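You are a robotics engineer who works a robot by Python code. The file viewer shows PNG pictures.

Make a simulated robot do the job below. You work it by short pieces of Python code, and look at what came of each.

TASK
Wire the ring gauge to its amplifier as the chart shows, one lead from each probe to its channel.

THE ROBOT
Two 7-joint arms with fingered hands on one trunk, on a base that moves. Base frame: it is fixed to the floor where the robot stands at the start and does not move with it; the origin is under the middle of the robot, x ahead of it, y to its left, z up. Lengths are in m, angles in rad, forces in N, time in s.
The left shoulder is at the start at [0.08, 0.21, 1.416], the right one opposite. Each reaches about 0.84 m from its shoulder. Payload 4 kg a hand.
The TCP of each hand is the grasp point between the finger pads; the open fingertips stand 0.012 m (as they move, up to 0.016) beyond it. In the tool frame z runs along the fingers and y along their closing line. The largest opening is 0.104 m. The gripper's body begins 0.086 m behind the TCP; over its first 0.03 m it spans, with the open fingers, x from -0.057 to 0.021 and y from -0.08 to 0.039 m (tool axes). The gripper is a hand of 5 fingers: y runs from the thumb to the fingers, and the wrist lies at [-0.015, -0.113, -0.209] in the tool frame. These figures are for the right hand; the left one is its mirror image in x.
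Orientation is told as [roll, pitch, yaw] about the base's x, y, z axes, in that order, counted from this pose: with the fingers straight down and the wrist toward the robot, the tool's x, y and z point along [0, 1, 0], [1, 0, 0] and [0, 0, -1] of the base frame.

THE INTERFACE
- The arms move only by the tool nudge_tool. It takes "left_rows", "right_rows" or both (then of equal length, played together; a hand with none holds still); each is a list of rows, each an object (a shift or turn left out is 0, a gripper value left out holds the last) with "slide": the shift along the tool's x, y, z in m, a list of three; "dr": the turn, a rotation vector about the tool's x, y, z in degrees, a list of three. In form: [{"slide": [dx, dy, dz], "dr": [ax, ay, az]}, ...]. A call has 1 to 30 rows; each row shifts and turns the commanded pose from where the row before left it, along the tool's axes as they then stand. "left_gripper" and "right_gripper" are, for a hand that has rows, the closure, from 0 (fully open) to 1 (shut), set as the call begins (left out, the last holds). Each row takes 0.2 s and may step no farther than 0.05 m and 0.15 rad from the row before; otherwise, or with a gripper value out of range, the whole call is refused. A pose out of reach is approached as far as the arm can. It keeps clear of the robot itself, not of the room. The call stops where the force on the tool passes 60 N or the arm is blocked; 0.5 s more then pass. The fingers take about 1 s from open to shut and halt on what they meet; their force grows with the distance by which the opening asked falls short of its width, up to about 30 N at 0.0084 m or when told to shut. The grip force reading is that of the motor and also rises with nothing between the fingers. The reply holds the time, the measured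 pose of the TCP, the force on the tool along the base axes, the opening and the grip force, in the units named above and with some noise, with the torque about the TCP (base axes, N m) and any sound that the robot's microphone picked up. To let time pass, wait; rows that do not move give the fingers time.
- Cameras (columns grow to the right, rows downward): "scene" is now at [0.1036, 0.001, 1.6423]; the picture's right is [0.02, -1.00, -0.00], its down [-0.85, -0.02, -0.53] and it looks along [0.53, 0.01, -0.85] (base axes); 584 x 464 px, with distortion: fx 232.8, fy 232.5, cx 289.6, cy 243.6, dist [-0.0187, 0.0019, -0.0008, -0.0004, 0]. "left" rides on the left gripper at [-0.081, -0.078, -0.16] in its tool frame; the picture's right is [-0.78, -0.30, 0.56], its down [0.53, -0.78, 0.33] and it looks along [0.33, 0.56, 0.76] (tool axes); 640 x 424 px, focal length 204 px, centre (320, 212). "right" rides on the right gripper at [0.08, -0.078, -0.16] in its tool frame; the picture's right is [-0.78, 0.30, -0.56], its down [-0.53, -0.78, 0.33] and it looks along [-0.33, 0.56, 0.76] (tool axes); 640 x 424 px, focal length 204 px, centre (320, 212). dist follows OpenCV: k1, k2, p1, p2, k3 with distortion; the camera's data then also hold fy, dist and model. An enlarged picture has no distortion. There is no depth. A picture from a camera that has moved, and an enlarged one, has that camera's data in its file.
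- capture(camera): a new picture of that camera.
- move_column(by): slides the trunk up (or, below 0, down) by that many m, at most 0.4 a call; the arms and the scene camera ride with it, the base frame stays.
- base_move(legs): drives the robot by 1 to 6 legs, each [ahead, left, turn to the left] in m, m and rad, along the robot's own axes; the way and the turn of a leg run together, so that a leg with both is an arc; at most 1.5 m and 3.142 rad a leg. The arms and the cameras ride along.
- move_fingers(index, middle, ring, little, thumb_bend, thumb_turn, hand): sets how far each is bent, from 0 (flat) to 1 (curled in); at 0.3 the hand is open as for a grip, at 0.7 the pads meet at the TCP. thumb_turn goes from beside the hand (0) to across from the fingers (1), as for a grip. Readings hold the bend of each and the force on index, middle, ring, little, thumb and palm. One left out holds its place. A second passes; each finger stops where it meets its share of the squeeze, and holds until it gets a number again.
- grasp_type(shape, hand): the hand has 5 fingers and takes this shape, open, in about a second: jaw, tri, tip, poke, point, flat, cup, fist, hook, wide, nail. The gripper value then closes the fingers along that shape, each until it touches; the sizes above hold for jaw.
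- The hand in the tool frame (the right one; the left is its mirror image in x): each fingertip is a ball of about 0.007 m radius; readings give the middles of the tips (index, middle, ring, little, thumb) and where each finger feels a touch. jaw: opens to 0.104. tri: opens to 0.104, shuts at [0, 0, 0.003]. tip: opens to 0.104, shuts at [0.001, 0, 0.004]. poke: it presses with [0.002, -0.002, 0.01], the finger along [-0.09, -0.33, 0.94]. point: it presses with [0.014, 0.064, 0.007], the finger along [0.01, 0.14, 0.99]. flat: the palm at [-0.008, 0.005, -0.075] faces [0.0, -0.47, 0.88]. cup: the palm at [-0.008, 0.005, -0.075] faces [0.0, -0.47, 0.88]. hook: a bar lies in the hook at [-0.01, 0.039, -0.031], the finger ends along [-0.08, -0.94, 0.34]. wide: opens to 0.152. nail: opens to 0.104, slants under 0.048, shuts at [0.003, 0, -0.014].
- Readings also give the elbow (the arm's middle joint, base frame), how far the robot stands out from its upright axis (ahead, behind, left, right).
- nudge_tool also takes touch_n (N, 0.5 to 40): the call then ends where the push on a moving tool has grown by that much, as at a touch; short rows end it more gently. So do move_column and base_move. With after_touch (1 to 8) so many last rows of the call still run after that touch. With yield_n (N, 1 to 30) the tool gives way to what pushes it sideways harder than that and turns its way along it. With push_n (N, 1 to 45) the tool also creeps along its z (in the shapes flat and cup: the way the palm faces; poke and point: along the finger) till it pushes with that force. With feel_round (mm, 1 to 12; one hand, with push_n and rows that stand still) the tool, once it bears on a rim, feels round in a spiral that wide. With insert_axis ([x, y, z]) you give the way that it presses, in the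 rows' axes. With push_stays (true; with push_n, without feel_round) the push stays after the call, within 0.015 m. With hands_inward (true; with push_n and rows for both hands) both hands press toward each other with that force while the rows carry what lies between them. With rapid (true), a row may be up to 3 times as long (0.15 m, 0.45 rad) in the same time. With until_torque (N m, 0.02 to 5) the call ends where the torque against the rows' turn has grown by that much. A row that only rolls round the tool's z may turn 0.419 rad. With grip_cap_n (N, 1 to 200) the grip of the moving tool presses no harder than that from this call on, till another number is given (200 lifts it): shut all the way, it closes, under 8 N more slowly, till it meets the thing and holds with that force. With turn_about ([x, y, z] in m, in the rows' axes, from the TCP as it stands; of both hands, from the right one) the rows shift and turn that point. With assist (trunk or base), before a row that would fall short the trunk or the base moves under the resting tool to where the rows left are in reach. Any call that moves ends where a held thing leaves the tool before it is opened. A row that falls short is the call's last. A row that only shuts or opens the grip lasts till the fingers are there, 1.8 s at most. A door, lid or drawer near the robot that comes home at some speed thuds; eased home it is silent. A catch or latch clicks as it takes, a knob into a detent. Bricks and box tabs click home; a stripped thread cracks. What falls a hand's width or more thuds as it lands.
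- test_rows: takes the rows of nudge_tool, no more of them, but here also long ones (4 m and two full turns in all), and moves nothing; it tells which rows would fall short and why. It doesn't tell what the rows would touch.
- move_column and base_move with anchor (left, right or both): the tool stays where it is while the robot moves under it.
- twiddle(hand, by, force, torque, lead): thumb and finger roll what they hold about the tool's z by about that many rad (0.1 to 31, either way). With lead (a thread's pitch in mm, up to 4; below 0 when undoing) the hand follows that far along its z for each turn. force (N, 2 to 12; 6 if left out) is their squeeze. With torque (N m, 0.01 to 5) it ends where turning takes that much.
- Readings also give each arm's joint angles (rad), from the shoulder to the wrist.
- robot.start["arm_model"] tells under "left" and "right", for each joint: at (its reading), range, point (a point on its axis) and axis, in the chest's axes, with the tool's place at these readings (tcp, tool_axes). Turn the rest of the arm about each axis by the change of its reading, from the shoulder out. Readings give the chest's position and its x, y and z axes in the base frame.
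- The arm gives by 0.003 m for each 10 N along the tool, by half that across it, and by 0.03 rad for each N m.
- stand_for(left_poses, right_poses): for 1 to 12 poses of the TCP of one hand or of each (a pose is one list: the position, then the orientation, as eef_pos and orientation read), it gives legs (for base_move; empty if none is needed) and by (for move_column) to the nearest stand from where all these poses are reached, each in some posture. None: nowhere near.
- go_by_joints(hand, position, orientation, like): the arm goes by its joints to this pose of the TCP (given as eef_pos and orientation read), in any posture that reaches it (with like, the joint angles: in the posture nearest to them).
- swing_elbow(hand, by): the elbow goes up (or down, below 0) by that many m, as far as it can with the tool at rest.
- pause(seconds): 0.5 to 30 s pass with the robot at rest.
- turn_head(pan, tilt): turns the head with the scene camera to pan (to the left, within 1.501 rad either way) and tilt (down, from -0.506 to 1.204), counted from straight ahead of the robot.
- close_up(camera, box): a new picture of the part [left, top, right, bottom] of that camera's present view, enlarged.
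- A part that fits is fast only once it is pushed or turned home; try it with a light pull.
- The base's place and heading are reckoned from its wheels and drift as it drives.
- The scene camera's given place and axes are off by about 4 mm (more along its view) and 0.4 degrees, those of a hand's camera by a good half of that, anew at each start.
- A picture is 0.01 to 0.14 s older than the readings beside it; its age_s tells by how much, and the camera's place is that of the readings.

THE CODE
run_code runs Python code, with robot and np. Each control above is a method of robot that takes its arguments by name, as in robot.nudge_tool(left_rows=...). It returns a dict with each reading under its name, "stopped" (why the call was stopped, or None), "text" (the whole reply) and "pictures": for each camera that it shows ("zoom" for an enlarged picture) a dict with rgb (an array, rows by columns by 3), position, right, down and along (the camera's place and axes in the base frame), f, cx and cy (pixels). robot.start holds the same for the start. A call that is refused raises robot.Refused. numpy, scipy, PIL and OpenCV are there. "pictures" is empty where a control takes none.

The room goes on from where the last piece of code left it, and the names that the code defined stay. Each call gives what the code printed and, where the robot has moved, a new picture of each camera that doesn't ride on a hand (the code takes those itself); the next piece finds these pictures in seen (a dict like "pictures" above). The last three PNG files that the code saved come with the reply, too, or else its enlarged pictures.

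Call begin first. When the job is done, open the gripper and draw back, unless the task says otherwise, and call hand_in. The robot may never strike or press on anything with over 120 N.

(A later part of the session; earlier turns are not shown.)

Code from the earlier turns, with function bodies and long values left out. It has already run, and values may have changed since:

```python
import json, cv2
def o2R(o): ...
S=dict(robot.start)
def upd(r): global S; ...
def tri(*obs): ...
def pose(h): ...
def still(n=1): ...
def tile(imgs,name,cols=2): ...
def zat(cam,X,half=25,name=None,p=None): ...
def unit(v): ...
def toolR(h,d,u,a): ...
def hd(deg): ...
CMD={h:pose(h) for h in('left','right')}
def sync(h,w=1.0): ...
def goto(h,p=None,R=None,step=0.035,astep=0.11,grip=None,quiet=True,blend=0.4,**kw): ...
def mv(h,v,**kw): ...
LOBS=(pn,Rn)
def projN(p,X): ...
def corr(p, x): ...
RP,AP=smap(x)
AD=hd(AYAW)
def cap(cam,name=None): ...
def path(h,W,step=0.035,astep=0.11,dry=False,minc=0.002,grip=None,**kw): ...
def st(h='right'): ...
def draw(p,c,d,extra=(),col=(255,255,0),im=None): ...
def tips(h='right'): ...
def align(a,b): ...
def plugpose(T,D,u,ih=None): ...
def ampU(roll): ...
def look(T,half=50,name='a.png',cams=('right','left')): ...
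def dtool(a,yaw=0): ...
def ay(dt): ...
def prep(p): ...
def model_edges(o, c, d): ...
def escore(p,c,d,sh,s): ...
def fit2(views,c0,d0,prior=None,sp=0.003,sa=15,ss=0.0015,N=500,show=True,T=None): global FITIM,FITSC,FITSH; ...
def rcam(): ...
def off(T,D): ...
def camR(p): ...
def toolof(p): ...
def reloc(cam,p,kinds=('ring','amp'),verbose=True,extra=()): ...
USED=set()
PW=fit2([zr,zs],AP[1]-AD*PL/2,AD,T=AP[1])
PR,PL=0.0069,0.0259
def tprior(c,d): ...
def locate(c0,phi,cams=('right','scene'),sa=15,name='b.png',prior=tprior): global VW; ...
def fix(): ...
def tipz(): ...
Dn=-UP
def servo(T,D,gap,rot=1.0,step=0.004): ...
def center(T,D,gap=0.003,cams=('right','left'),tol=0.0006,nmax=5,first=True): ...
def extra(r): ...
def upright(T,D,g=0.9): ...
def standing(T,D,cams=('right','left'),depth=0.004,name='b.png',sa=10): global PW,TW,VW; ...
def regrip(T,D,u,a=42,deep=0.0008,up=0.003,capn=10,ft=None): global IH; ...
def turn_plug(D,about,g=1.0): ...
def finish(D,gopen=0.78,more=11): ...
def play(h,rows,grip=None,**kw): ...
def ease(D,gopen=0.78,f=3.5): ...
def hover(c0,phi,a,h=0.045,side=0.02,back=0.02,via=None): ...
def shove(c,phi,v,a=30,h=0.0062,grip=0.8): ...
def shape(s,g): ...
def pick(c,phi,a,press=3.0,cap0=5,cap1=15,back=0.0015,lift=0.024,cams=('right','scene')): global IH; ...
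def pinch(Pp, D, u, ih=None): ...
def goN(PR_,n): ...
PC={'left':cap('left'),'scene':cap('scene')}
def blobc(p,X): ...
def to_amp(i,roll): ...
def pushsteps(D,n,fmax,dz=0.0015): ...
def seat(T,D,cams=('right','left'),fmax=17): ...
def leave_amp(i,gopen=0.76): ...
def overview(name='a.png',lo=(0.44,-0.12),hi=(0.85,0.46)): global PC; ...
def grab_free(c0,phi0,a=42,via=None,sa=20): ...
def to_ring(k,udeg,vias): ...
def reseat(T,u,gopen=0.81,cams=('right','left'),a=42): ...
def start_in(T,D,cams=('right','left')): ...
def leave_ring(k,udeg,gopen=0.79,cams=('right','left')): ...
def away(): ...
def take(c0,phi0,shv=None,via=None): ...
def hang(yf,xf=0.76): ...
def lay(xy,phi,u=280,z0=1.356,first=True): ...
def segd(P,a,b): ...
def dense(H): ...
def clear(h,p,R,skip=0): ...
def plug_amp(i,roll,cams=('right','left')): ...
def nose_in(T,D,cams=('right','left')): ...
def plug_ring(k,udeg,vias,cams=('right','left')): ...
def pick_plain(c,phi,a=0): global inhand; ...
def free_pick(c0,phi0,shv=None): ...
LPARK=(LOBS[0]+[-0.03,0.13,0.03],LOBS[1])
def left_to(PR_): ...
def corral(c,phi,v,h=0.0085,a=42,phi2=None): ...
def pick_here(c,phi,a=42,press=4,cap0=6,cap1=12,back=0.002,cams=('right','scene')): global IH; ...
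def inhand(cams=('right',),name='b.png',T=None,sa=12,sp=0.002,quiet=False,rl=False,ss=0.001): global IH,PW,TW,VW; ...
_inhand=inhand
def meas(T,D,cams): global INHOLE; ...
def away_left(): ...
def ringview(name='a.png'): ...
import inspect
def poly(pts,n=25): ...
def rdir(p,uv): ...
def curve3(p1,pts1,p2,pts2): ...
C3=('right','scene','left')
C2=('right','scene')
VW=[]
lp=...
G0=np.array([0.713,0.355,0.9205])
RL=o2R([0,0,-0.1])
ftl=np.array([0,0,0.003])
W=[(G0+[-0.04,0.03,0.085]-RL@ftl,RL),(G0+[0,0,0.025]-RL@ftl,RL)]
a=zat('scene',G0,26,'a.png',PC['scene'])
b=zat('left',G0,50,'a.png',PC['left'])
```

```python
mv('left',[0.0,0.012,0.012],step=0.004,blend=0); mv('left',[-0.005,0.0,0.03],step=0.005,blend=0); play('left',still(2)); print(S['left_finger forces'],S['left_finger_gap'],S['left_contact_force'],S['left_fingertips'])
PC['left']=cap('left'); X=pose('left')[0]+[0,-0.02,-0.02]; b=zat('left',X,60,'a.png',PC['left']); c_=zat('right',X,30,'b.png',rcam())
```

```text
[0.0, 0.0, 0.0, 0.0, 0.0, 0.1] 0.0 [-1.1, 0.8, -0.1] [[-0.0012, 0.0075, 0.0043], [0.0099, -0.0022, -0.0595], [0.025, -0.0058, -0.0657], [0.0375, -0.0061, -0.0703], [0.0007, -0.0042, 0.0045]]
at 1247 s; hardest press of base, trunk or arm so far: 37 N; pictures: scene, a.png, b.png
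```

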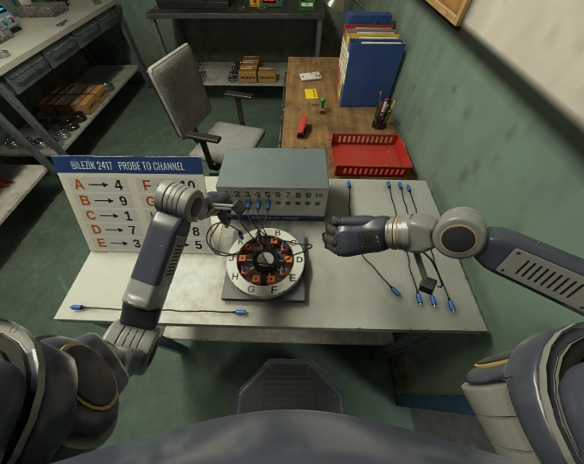

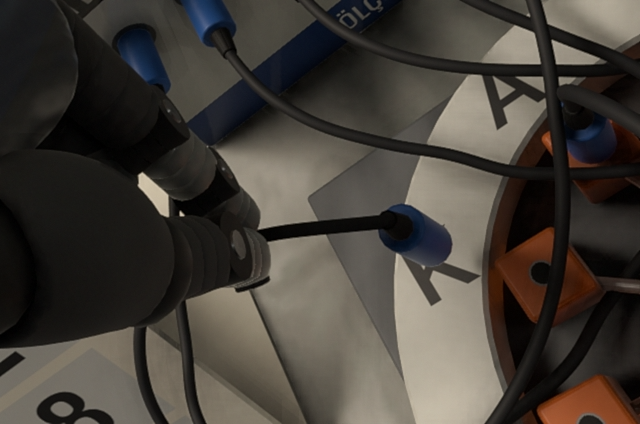

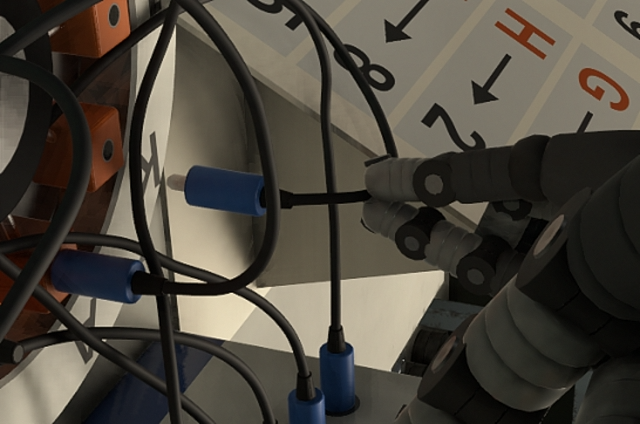

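```python
sync('left'); RL2=o2R([0,0,-0.9])
W=[(pose('left')[0]+[-0.015,0,0.04],RL),(np.array([0.665,0.385,1.085]),RL2)]
path('left',W,dry=True); path('left',W,step=0.008,astep=0.05); upd(robot.pause(seconds=1.5)); PC['left']=cap('left'); PC['scene']=cap('scene')
X=pose('left')[0]+[-0.02,-0.015,-0.04]; b=zat('left',X,90,'a.png',PC['left']); c_=zat('right',X+[0.02,0,-0.04],50,'b.png',rcam()); a=zat('scene',[0.68,0.34,0.97],55,'c.png',PC['scene']); st('left')
```

```text
every row is in reach {'table': 0.116, 'chart': 0.052, 'wall': 0.673, 'ring': 0.071, 'cab': 0.593, 'chart2': 0.007, 'chart3': 0.008, 'amp': 0.063}
left p=[0.6644 0.3863 1.0859] o=[ 0.    -0.001 -0.9  ] F=[-0.3, 0.3, -0.8] M=[-0.02, 0.01, 0.0] gap=0.0 gf=12.3 ff=[0.0, 0.1, 0.1, 0.0, 0.0, 0.0] t=1254.0 
   q [0.78, 0.846, -0.744, 1.796, 1.091, -1.742, -0.394] elbow [0.4113, 0.57, 1.0804]
at 1254 s; hardest press of base, trunk or arm so far: 37 N; pictures: scene, a.png, b.png, c.png
```

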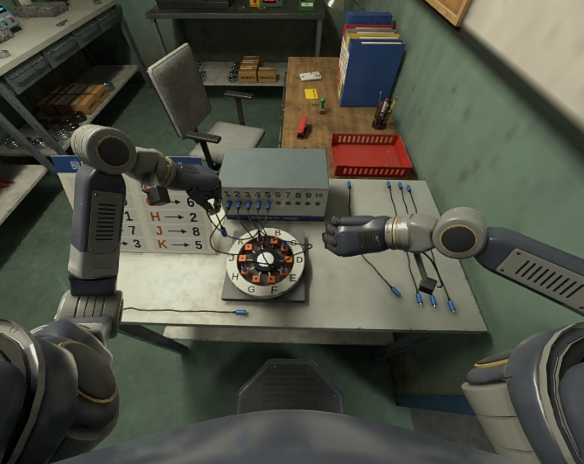

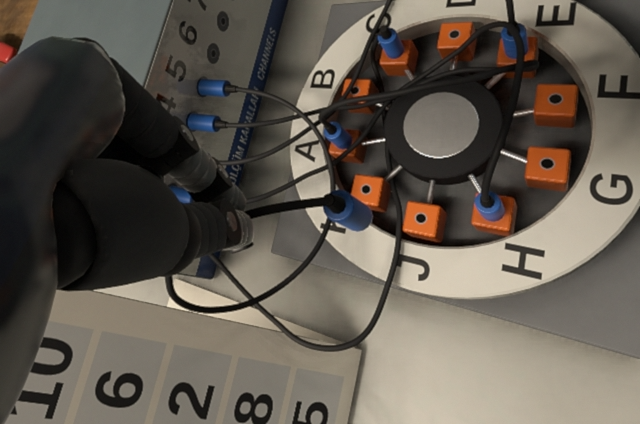

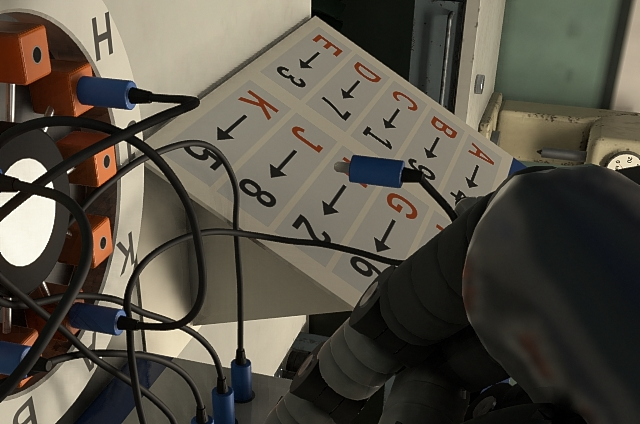

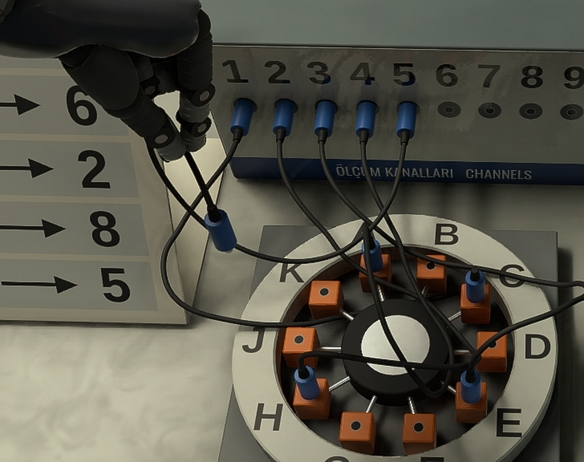

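```python
def hanging(c0,cams=C3,name='b.png',sp=0.004,sa=8,d0=Dn):
    global PW,VW,TW
    VW=[]
    for cam in cams:
        p=rcam() if cam=='right' else PC[cam]
        VW.append(zat(cam,c0,39 if cam=='scene' else 38,None,p))
    if cams[0]=='right': TW=toolof(VW[0])
    PW=fit2(VW,c0,d0,lambda c,d:(d-d0)[:,:3]/0.3,sp=sp,sa=sa,N=400,ss=0.0015); print('plug',PW[0].round(4),'dir',PW[1].round(3),FITSC,(FITSH*1000).round(1).tolist())
    if name: tile(FITIM,name,3)
    return PW
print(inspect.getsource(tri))
X=tri([(b,(349,210)),(c_,(377,171)),(a,(221,231))]); print(X)
```

```text
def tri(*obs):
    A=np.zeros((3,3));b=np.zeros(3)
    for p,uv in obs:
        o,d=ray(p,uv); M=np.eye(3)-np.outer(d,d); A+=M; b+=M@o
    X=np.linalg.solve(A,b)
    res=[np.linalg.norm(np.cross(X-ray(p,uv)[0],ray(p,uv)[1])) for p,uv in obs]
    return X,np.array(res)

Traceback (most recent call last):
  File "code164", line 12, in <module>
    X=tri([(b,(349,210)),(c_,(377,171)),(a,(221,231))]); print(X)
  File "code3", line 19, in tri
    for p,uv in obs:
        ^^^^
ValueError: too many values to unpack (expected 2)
at 1254 s; hardest press of base, trunk or arm so far: 37 N; pictures: none, as the robot has not moved
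```

```python
X,res=tri((b,(349,210)),(c_,(377,171)),(a,(221,231))); print(X,res)
c,d=hanging(X,('left','scene'),name=None)
uH=hd(212); RH=toolR('right',Dn,uH,42); ftR=np.array([0.0003,0.0003,0.0032])
fix(); W=[(c+uH*0.09+[0,-0.08,0.0]-RH@ftR,RH),(c+uH*0.035-RH@ftR,RH)]
path('right',W,dry=True); path('right',W,step=0.02,astep=0.08); play('right',still(1)); PC['left']=cap('left')
c,d=hanging(c,('right','left')); st()
```

```text
[0.6343 0.3672 1.0365] [0.0007 0.0003 0.0007]
plug [0.636  0.3675 1.0344] dir [-0.001 -0.012 -1.   ] [(67.2, 0.0), (67.2, 0.0), (67.2, 0.0)] [[0.0, 0.0], [0.6, -0.1]]
every row is in reach {'table': 0.177, 'chart': 0.128, 'wall': 0.277, 'ring': 0.132, 'cab': 0.227, 'chart2': 0.127, 'chart3': 0.159, 'amp': 0.195, 'plugs': 0.091}
plug [0.635  0.3694 1.0365] dir [ 0.003  0.003 -1.   ] [(45.0, 0.0), (44.9, 0.0), (44.9, 0.0)] [[0.0, 0.0], [-1.3, -0.4]]
right p=[0.6043 0.3487 1.0356] o=[-0.835  0.     2.13 ] F=[0.0, 0.1, 0.5] M=[0.01, 0.01, -0.03] gap=0.0209 gf=0.1 ff=[0.1, 0.0, 0.1, 0.1, 0.0, 0.0] t=1257.8 
   q [0.354, 1.182, -1.644, 1.794, 1.026, -0.59, -0.897] elbow [0.5232, -0.1281, 1.1732]
at 1258 s; hardest press of base, trunk or arm so far: 37 N; pictures: scene, b.png
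```

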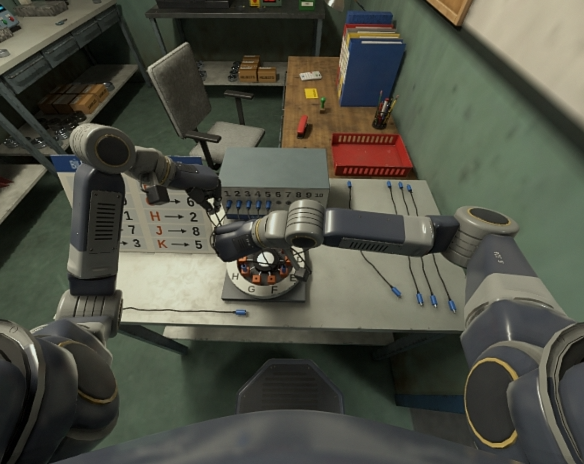

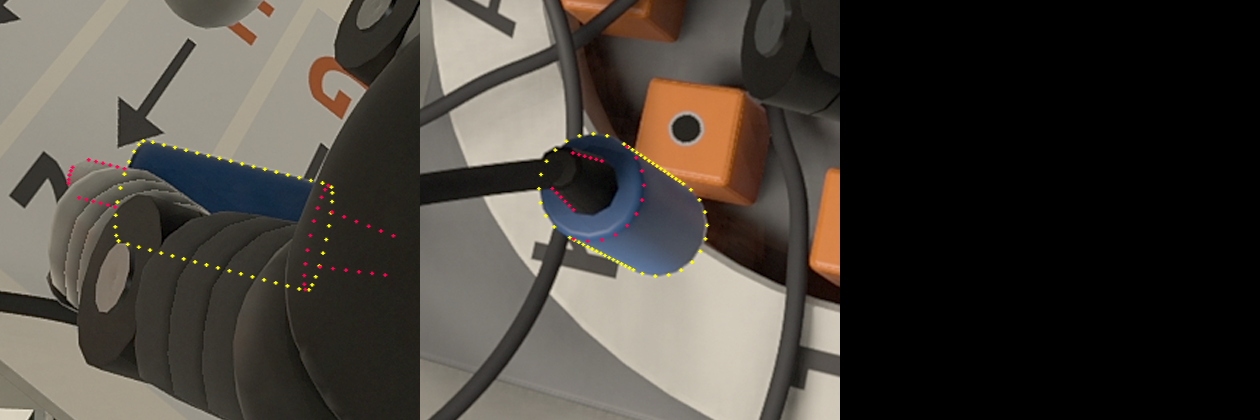

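```python
def rel():
    P,R=TW; ti,tt=tips(); v=R.T@(PW[0]-P)-(ti+tt)/2; dt=R.T@PW[1]; un=unit([dt[2],0,-dt[0]])
    print('deep %.1f along %.1f side %.1f'%(v@un*1000,v@dt*1000,v[1]*1000),'a,yaw',ay(dt)); return v@un,v@dt,v[1]
CMD['right']=TW; g=c+[0,0,0.002]-0.001*uH
goto('right',g-RH@ftR,RH,step=0.005,blend=0); play('right',still(2)); PC['left']=cap('left')
c,d=hanging(c,('right','left'),sp=0.002); dp,al,sd=rel()
```

```text
plug [0.6352 0.3686 1.0353] dir [-0.011 -0.017 -1.   ] [(47.5, 0.0), (46.9, 1.7), (46.5, 0.6)] [[0.0, 0.0], [-0.1, 0.3]]
deep 1.6 along 2.4 side 1.1 a,yaw [41.1 -0.6]
at 1260 s; hardest press of base, trunk or arm so far: 37 N; pictures: scene, b.png
```

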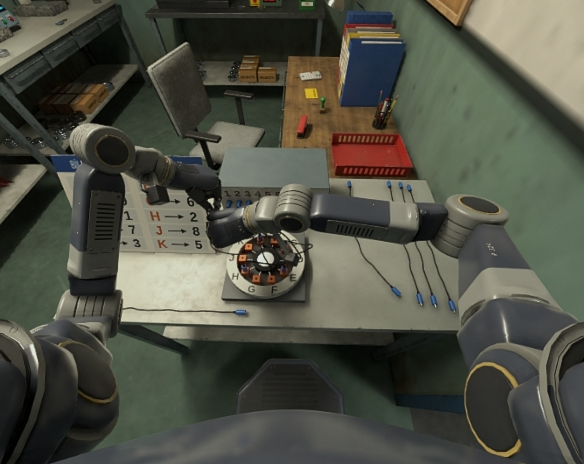

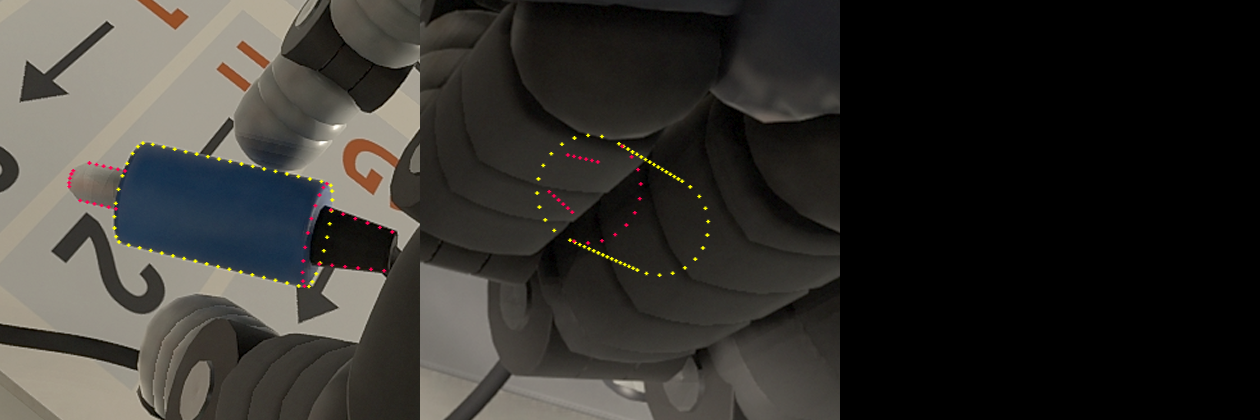

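```python
r=play('right',still(3),grip=1.0,grip_cap_n=12); print(S['right_finger forces'],S['right_finger_gap'],S['right_contact_force'])
P,R=TW; IH=(R.T@(PW[0]-P),R.T@PW[1]); IH=(IH[0]*[1,0,1]+[0,-0.0012,0],IH[1])
z=zat('right',c,36,'a.png',rcam())
if S['right_finger_gap']>0.005:
    play('left',still(2),grip=0.79); sync('left'); P_,R_=CMD['left']
    path('left',[(P_+[0.0,0.015,0.035],R_),(P_+[-0.05,0.12,0.04],R_)],step=0.01,minc=-0.005); print(S['left_contact_force'])
    play('left',still(1),grip=0.9); left_to(LOBS); PC['scene']=cap('scene')
    inhand(('right','left'),sa=6,sp=0.0015); rel(); st()
```

```text
[5.1, 0.0, 0.0, 0.0, 5.2, 0.0] 0.0095 [0.6, 0.1, 0.4]
[-0.6, 0.4, 0.5]
in tool [ 3.8 -2.3  2.4] a,yaw [42.5 -4.6] [(52.0, 0.0), (52.0, 0.0), (51.9, 0.0)] shift [[-0.3, 0.8]]
deep 3.1 along 1.3 side -0.0 a,yaw [42.5 -4.6]
right p=[0.6363 0.3679 1.0404] o=[-0.835  0.     2.13 ] F=[-0.1, 0.8, 0.3] M=[0.0, -0.02, 0.02] gap=0.0082 gf=5.8 ff=[4.8, 0.0, 0.1, 0.0, 5.0, 0.0] t=1270.2 
   q [0.269, 1.23, -1.609, 1.649, 1.171, -0.557, -1.005] elbow [0.534, -0.1062, 1.1909]
at 1270 s; hardest press of base, trunk or arm so far: 37 N; pictures: scene, a.png, b.png
```

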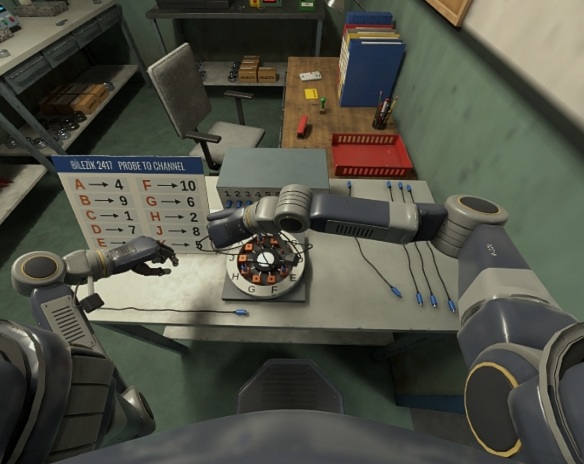

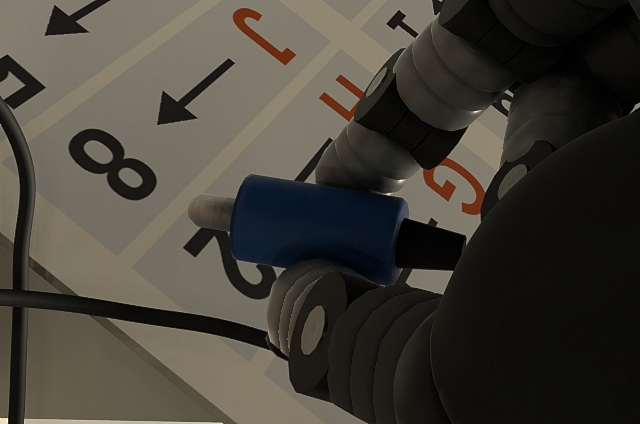

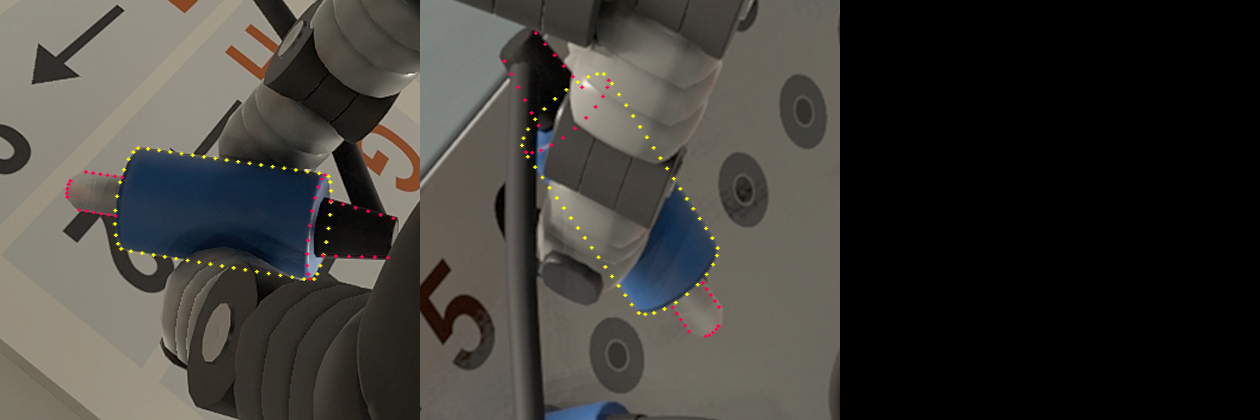

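```python
b=zat('left',[0.66,0.34,0.97],110,'a.png',PC['left']); c_=cap('right','b.png')
left_to(LPARK); CMD['right']=TW
W=[plugpose([0.65,0.37,1.03],Dn,hd(165)),plugpose([0.668,0.345,1.00],Dn,hd(125))]
path('right',W,step=0.015,astep=0.08); fix(); PC['left']=cap('left'); c_=zat('right',[0.67,0.34,0.94],130,'c.png',rcam()); st()
```

```text
right p=[0.6689 0.346  1.0268] o=[-0.835 -0.079  0.605] F=[1.2, -0.2, -0.1] M=[0.02, -0.01, 0.0] gap=0.0084 gf=6.0 ff=[5.2, 0.0, 0.1, 0.1, 5.3, 0.0] t=1277.1 
   q [-0.513, 1.004, -1.162, 1.21, -0.18, -1.74, 0.517] elbow [0.4922, 0.095, 1.1228]
at 1277 s; hardest press of base, trunk or arm so far: 37 N; pictures: scene, a.png, b.png, c.png
```

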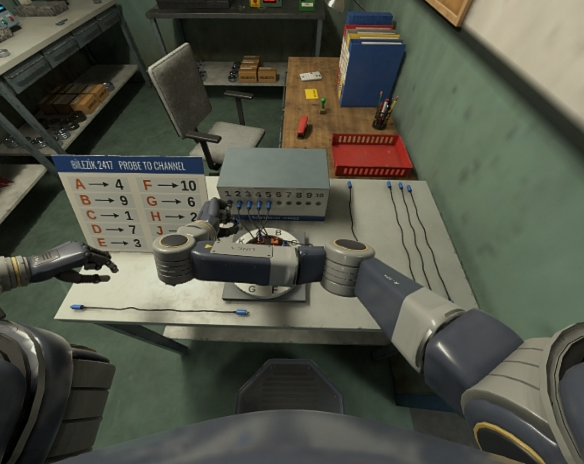

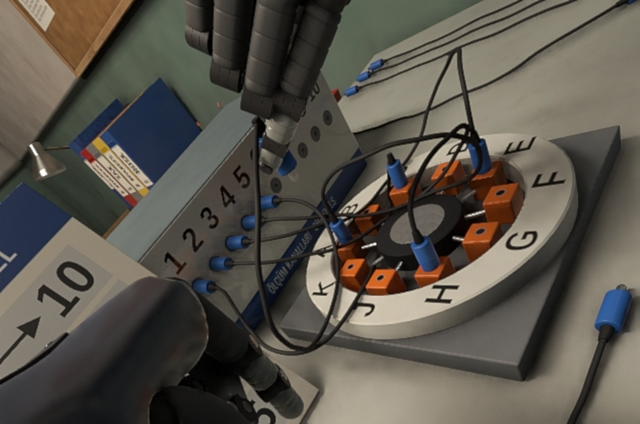

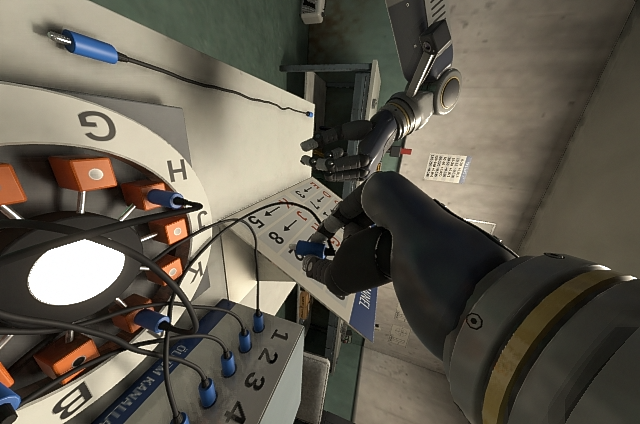

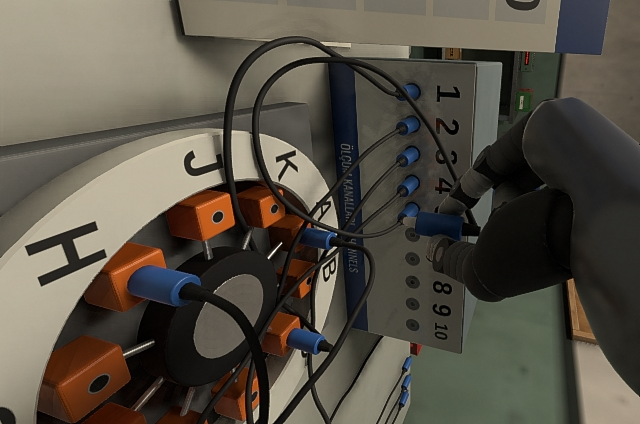

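```python
T=RP['K']; Ti=T-0.024*hd(42)
for u_ in (95,105,115,125):
    print(u_,{k:round(v,3) for k,v in clear('right',*plugpose(Ti+[0,0,0.004],Dn,hd(u_))).items() if v<0.03})
W=[plugpose(Ti+[0,0,0.07],Dn,hd(108)),plugpose(Ti+[0,0,0.025],Dn,hd(108))]
path('right',W,step=0.01,astep=0.06); play('right',still(1)); fix(); PC['left']=cap('left')
a=zat('scene',T+[-0.005,-0.005,0.015],18,'a.png',PC['scene']); b=zat('left',T+[0,0,0.01],30,'b.png',PC['left']); c_=zat('right',T+[0,0,0.015],55,'c.png',rcam()); st()
```

```text
95 {'ring': 0.021, 'plugs': 0.009}
105 {'ring': 0.021, 'plugs': 0.006}
115 {'ring': 0.021, 'plugs': 0.005}
125 {'ring': 0.021, 'plugs': 0.006}
right p=[0.6637 0.3156 0.9504] o=[-0.832 -0.08   0.318] F=[-0.9, -0.2, -1.3] M=[0.01, 0.0, -0.03] gap=0.0084 gf=5.3 ff=[5.3, 0.0, 0.0, 0.0, 5.3, 0.0] t=1279.7 
   q [-0.63, 0.927, -1.103, 0.927, -0.234, -1.775, 0.771] elbow [0.4659, 0.1136, 1.1023]
at 1280 s; hardest press of base, trunk or arm so far: 37 N; pictures: scene, a.png, b.png, c.png
```

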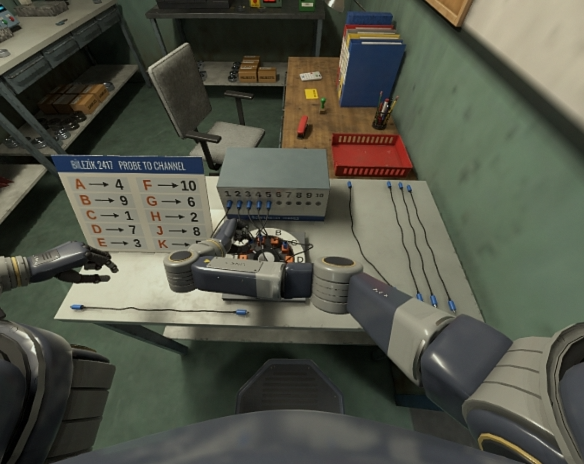

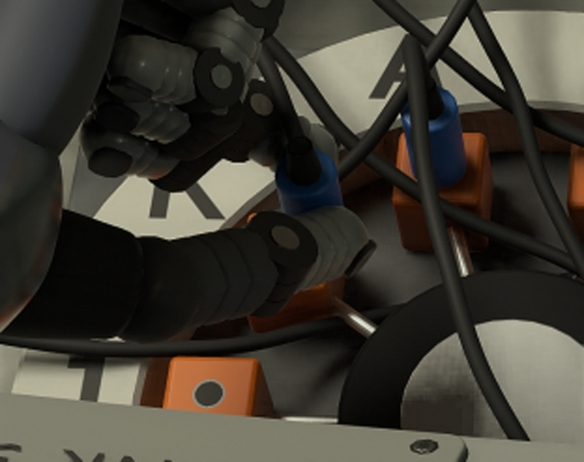

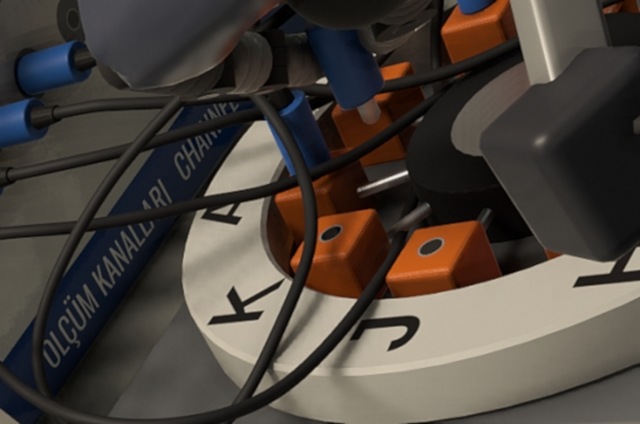

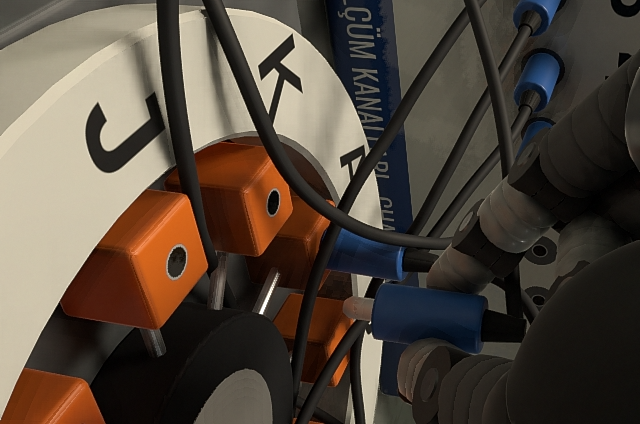

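```python
inhand(C2,T=T,rl=True,sa=6,sp=0.0015,name=None); rel(); off(T,Dn)
servo(T-0.016*hd(42),Dn,0.004,step=0.004); inhand(C2,T=T,rl=True,sa=6,sp=0.0015,name=None,quiet=True); off(T,Dn)
servo(T,Dn,0.003,step=0.003); inhand(C2,T=T,rl=True,sa=6,sp=0.0015); rel(); off(T,Dn)
PC['left']=cap('left'); b=zat('left',T+[0,0,0.01],22,'a.png',PC['left']); c_=zat('right',T+[0,0,0.012],45,'c.png',rcam()); st()
```

```text
in tool [ 4.1 -2.5  2.6] a,yaw [39.2 -7.1] [(47.2, 0.0), (47.2, 0.1), (47.1, 0.1)] shift [[0.0, -0.5]]
deep 2.6 along 2.0 side -0.2 a,yaw [39.2 -7.1]
tip-socket mm: along -26.1 lateral [-19.8 -13.8   0. ] tilt [-3.3  2.2  0. ]
tip-socket mm: along -3.9 lateral [-11.1 -11.3   0. ] tilt [0.1 0.  0. ]
in tool [ 5.  -3.   2.1] a,yaw [33.2 -9.6] [(46.2, 0.0), (46.2, 0.1), (46.2, 0.1)] shift [[0.1, -0.4]]
deep 3.3 along 2.8 side -0.6 a,yaw [33.2 -9.6]
tip-socket mm: along -2.8 lateral [-2.7  2.2  0. ] tilt [-4.2  4.8  0. ]
right p=[0.6804 0.3322 0.9279] o=[-0.886 -0.126  0.32 ] F=[0.0, -0.2, -0.7] M=[-0.01, -0.04, 0.0] gap=0.0084 gf=5.4 ff=[5.2, 0.0, 0.0, 0.0, 5.3, 0.0] t=1283.3 
   q [-0.75, 0.962, -1.098, 0.665, -0.25, -1.658, 0.848] elbow [0.4565, 0.139, 1.1087]
at 1283 s; hardest press of base, trunk or arm so far: 37 N; pictures: scene, b.png, a.png, c.png
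```

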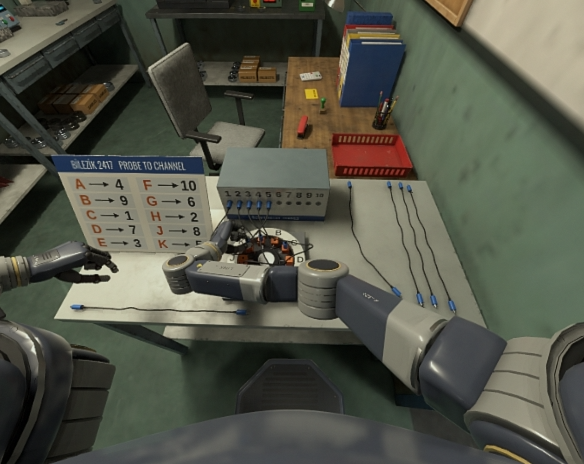

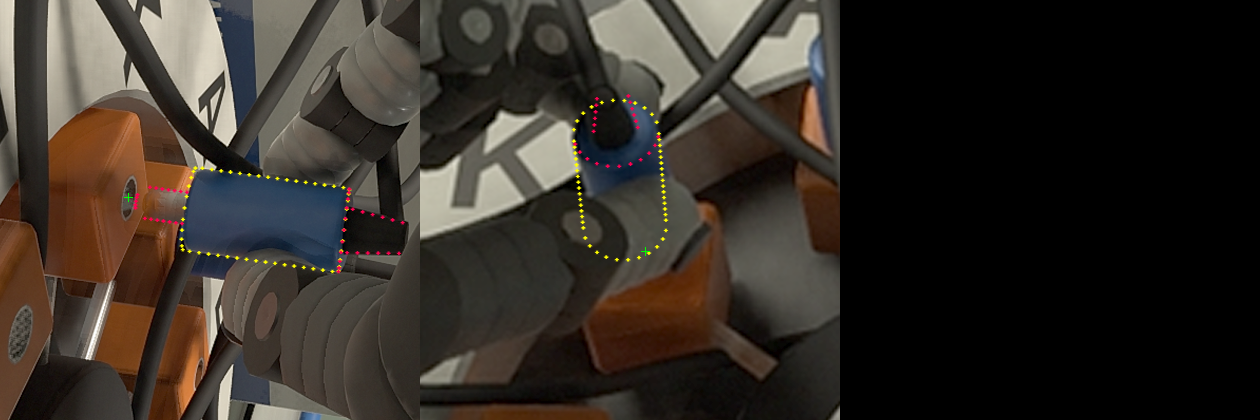

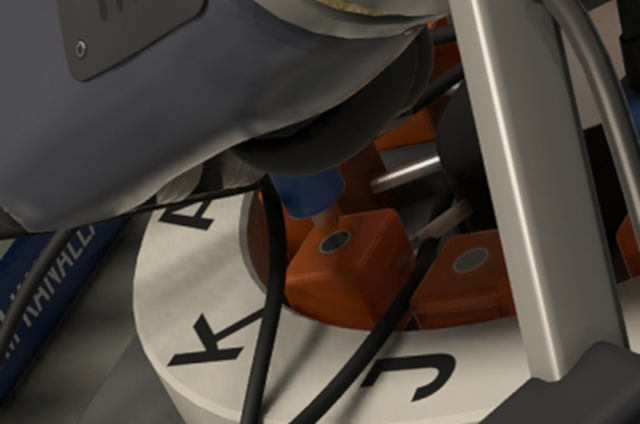

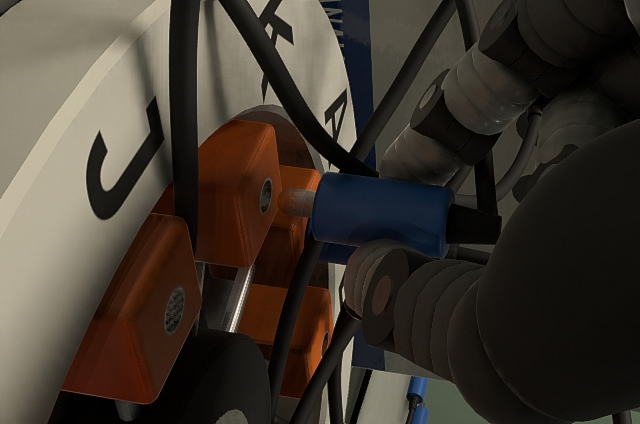

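```python
ok=center(T,Dn,cams=C3); print(ok); rel()
if ok:
    e=off(T,Dn); r=mv('right',Dn*(0.0025-e@Dn),step=0.001,blend=0,touch_n=3); print(S['right_contact_force'],S['right_finger forces'])
    PC['left']=cap('left'); print(meas(T,Dn,C3)); st()
```

```text
tip-socket mm: along -2.8 lateral [-2.6  2.   0. ] tilt [-4.3  4.7  0. ]
tip-socket mm: along -3.1 lateral [-0.3 -0.7  0. ] tilt [-0.3  0.2  0. ]
tip-socket mm: along -3.1 lateral [1.2 1.8 0. ] tilt [-0.1  0.1  0. ]
tip-socket mm: along -2.7 lateral [-0.6  0.   0. ] tilt [0.  0.1 0. ]
tip-socket mm: along -3.0 lateral [ 3.3 -3.9  0. ] tilt [ 5.3 -5.5  0. ]
tip-socket mm: along -3.7 lateral [-3.   2.6  0. ] tilt [-5.2  5.5  0. ]
False
deep 3.3 along 2.8 side -0.6 a,yaw [33.3 -9.6]
at 1289 s; hardest press of base, trunk or arm so far: 37 N; pictures: scene, b.png
```

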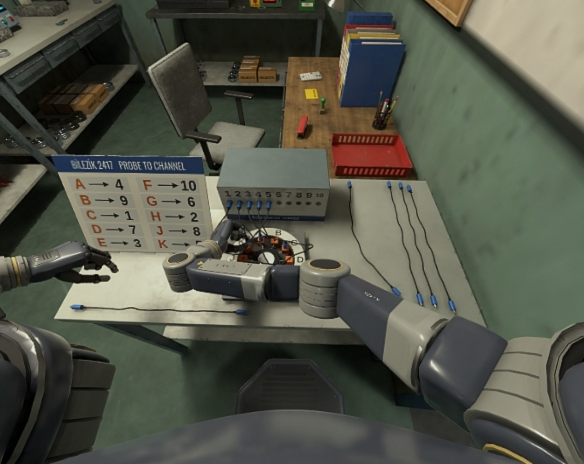

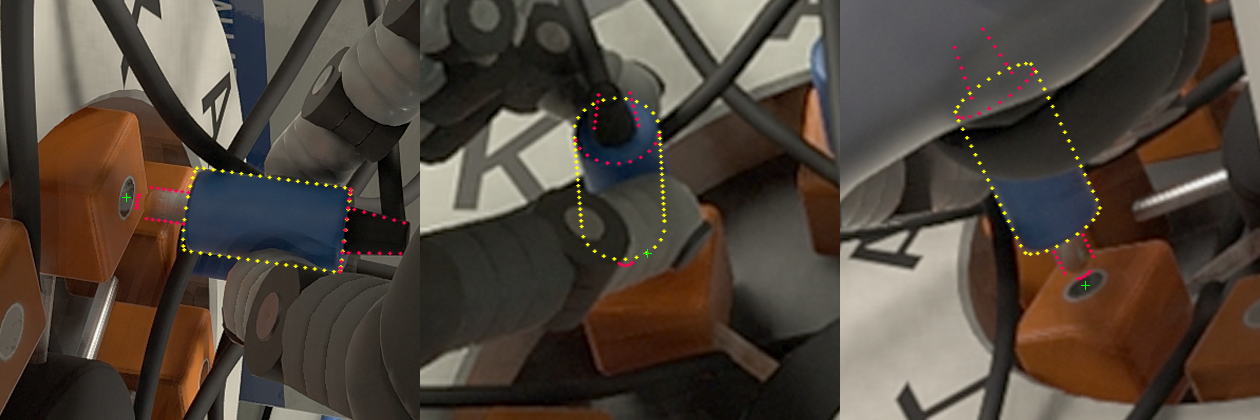

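```python
ti,tt=tips(); print(ti,tt,unit(ti-tt),[round(float(dtool(a_,y_)@unit(ti-tt)),3) for a_,y_ in((33.3,-9.6),(39.2,-7.1),(42.5,-4.6))])
zr=zat('right',PW[0],22,'a.png',rcam()); zs=zat('scene',PW[0],9,'b.png',PC['scene'])
```

```text
[0.0019 0.0096 0.004 ] [ 0.     -0.0143  0.0028] [0.0791 0.9956 0.05  ] [-0.074, -0.031, 0.012]
at 1289 s; hardest press of base, trunk or arm so far: 37 N; pictures: a.png, b.png
```

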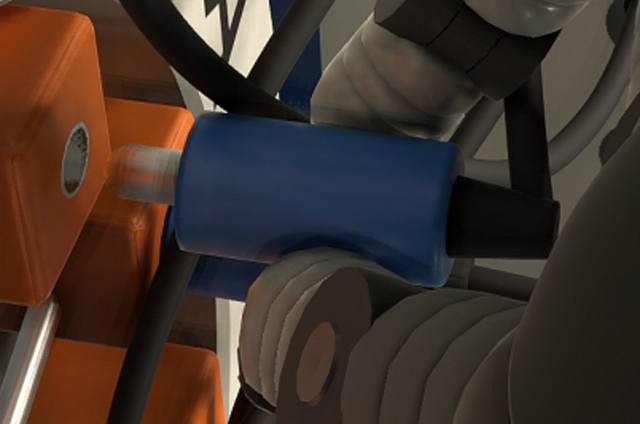

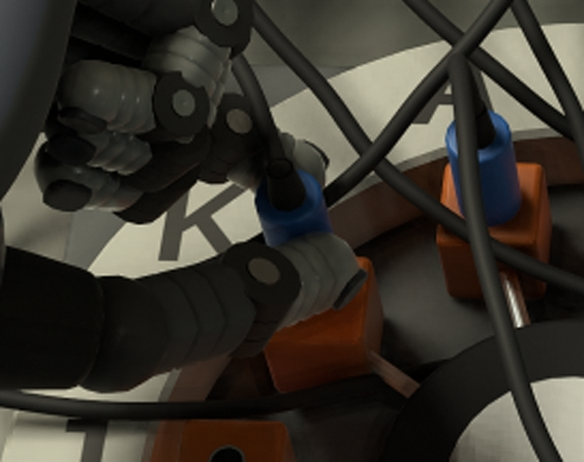

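```python
src=inspect.getsource(fit2).replace("        p['_B']=r/np.linalg.norm(r,axis=1,keepdims=True)\n","        p['_B']=r/np.linalg.norm(r,axis=1,keepdims=True); p['_B']=p['_B'][notseated(p,p['_B'],c0)]\n")
def notseated(p,B,c0):
    keep=np.ones(len(B),bool)
    for k in USED:
        T_,D_=(RP[k],Dn) if k in RP else (AP[k],AD)
        if np.linalg.norm(T_-D_*0.013-c0)<0.009: continue
        for t in np.linspace(0.002,0.024,6):
            w=T_-D_*t-p['position']; keep&=np.linalg.norm(np.cross(B,w),axis=1)>PR+0.002
    return keep
exec(src); FIT2SRC=src
src=inspect.getsource(_inhand).replace("(d@R[:,1])/0.2]","(d@(R@unit(ti-tt)))/0.06]"); exec(src); _inhand=inhand
for i in range(3):
    IH=(np.array([0.0041,-0.0025,0.0026]),dtool(39.5+(i-1)*4,-6)); inhand(C3,T=T,rl=True,sa=7,sp=0.0015); off(T,Dn)
```

```text
in tool [ 5.  -3.   2.2] a,yaw [33.4 -9.5] [(64.9, 0.0), (64.8, 0.0), (64.7, 0.1)] shift [[0.4, -0.4], [0.4, 0.4]]
tip-socket mm: along -3.7 lateral [-2.9  2.5  0. ] tilt [-5.1  5.5  0. ]
in tool [ 5.  -2.9  2.3] a,yaw [33.7 -9.4] [(59.8, 0.0), (59.6, 0.0), (59.6, 0.0)] shift [[0.4, -0.4], [0.4, 0.3]]
tip-socket mm: along -3.6 lateral [-2.8  2.4  0. ] tilt [-4.9  5.3  0. ]
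in tool [ 4.9 -2.9  2.4] a,yaw [34.1 -9.2] [(62.6, 0.0), (62.6, 0.2), (62.5, 0.2)] shift [[0.3, -0.2], [0.4, 0.4]]
tip-socket mm: along -3.6 lateral [-2.7  2.2  0. ] tilt [-4.7  4.9  0. ]
at 1289 s; hardest press of base, trunk or arm so far: 37 N; pictures: b.png
```

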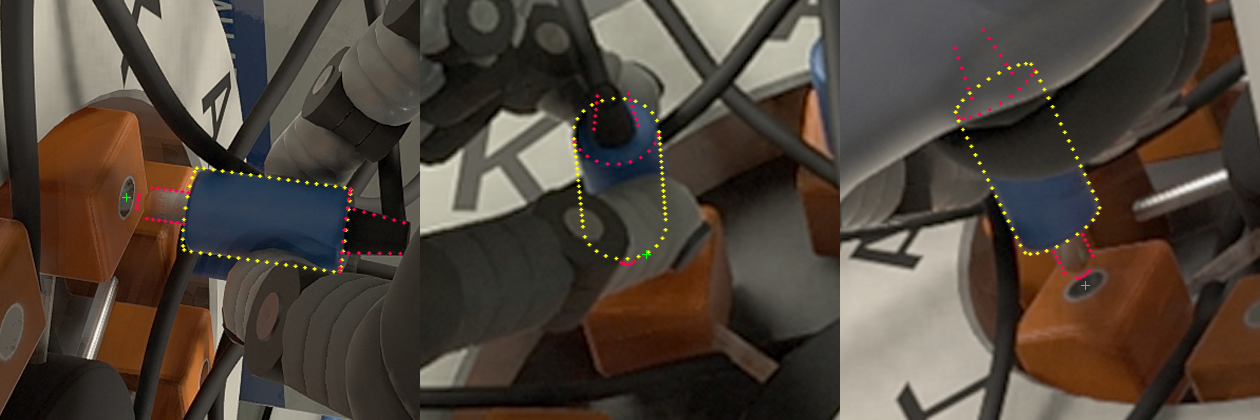

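```python
zs2=corr(zs,reloc('scene',PC['scene'],verbose=False)[0]); zr2=corr(zr,reloc('right',rcam(),verbose=False)[0])
c,d=PW; top=c-d*PL/2
ims=[]
for (cc,dd) in ((c,d),(top+Dn*PL/2,Dn)):
    im=draw(zs2,cc,dd,im=(255*(zs2['rgb']/255.)**0.6).astype(np.uint8)); ims.append(cv2.resize(im[120:330,190:400],(500,500),interpolation=cv2.INTER_CUBIC))
    u1,u2=projN(zs2,cc-dd*0.01),projN(zs2,cc+dd*0.01); print('slope',(u2-u1)[0]/(u2-u1)[1])
tile(ims,'a.png')
ims=[]
for (cc,dd) in ((c,d),(top+Dn*PL/2,Dn)):
    ims.append(draw(zr2,cc,dd,im=(255*(zr2['rgb']/255.)**0.6).astype(np.uint8)))
tile(ims,'b.png')
```

```text
slope 0.08786519339646148
slope 0.26770800843839176
at 1289 s; hardest press of base, trunk or arm so far: 37 N; pictures: a.png, b.png
```

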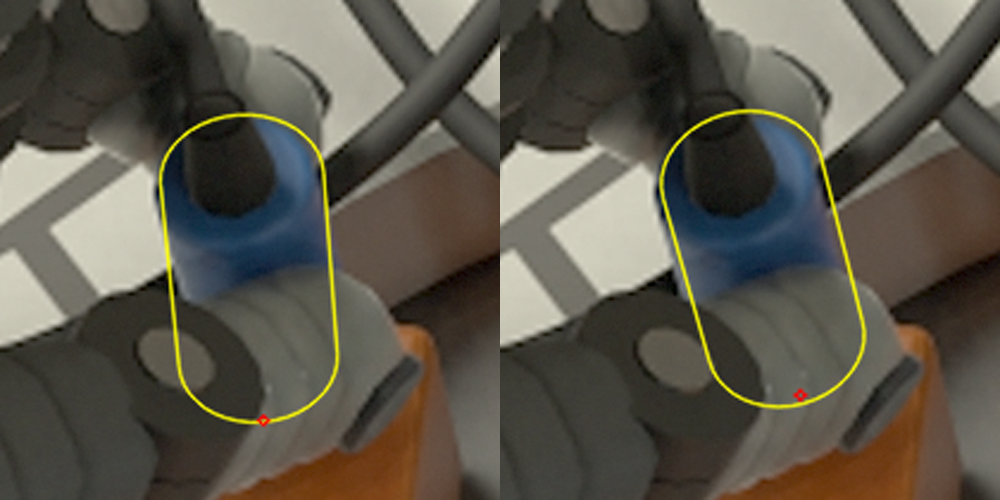

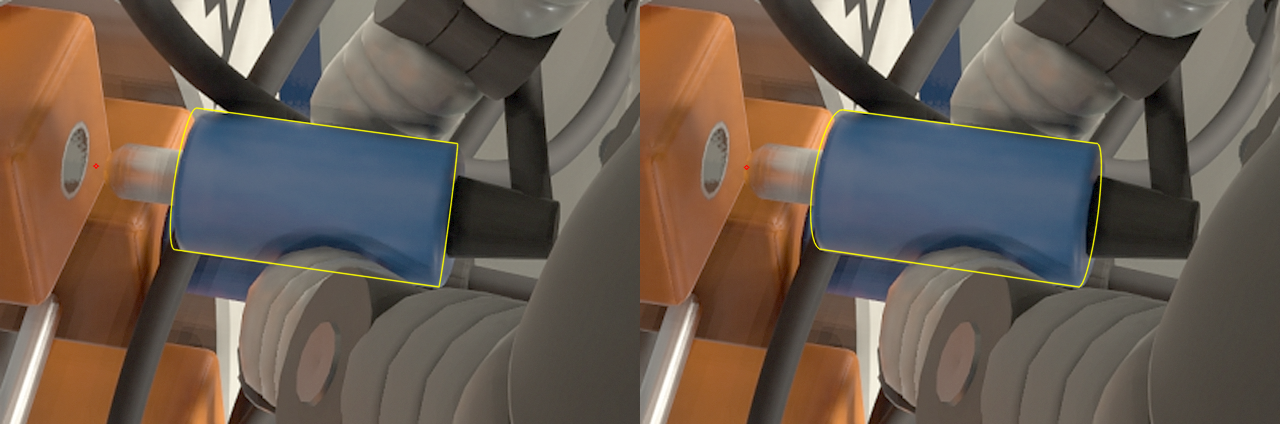

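```python
P,R=TW; dd=unit(0.7*Dn+0.3*d); cc=top+dd*PL/2; PW=(cc,dd); IH=(R.T@(cc-P),R.T@dd); e=off(T,Dn); CMD['right']=TW
mv('right',-(e-Dn*(e@Dn)),blend=0); play('right',still(1))
r=mv('right',Dn*(0.003-e@Dn),step=0.001,blend=0,touch_n=3); print(S['right_contact_force'],S['right_finger forces'],S['right_finger_gap'])
zr=zat('right',T+[0,0,0.012],26,'a.png',rcam()); PC['left']=cap('left'); print(meas(T,Dn,C3))
```

```text
tip-socket mm: along -3.4 lateral [-0.7  0.1  0. ] tilt [-1.4  1.5  0. ]
[-1.0, -1.2, 2.7] [6.9, 0.1, 0.0, 0.1, 7.4, 0.0] 0.0086
tip-socket mm: along 1.5 lateral [-0.2 -0.1  0. ] tilt [-2.2  0.9  0. ]
(np.float64(0.0014542806866686409), np.float64(2.367125274190004), np.float64(0.0032929374357724512), np.float64(0.0017098756236290215))
at 1292 s; hardest press of base, trunk or arm so far: 37 N; pictures: scene, a.png, b.png
```

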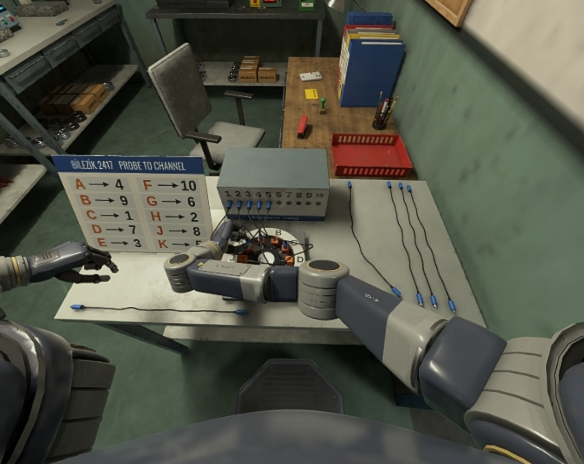

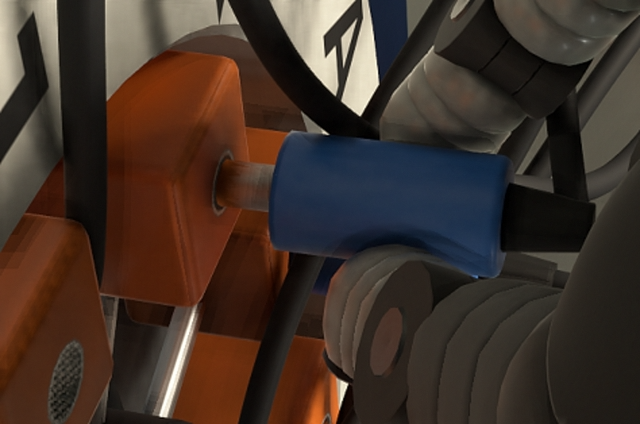

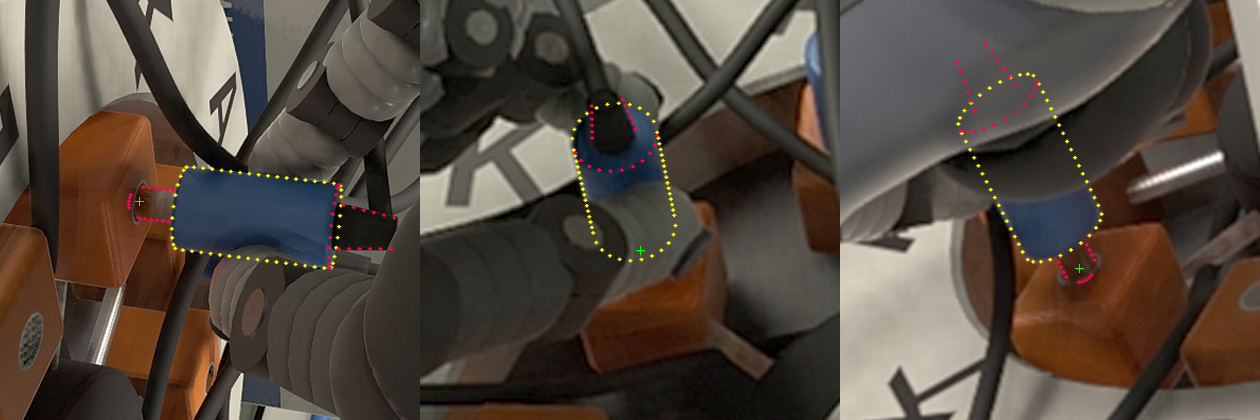

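```python
for k in range(3):
    pushsteps(Dn,2,6.5,0.001); dep,tilt,deep,along=meas(T,Dn,C3); print('   deep %.1f along %.1f'%(deep*1000,along*1000),S['right_finger_gap'])
    if dep>0.0036 or S['right_contact_force'][2]>6.5 or deep>0.0048 or tilt>7: break
zr=zat('right',T+[0,0,0.012],26,'a.png',rcam())
```

```text
push [(2.4, 0.4, 8.1), (3.7, 1.9, 12.0)]
tip-socket mm: along 2.3 lateral [ 0.1 -0.4  0. ] tilt [-2.4 -0.3  0. ]
   deep 2.9 along 0.2 0.0048
  push [(4.2, 1.0, 12.2), (3.5, 1.3, 12.3)]
tip-socket mm: along 3.0 lateral [-0.1 -0.1  0. ] tilt [-3.2  0.9  0. ]
   deep 2.7 along 0.3 0.0048
  push [(5.9, 1.7, 12.2), (6.9, 1.4, 12.1)]
tip-socket mm: along 3.7 lateral [-0.1  0.1  0. ] tilt [-5.3  0.9  0. ]
   deep 3.4 along 0.4 0.0048
at 1295 s; hardest press of base, trunk or arm so far: 37 N; pictures: scene, b.png, a.png
```

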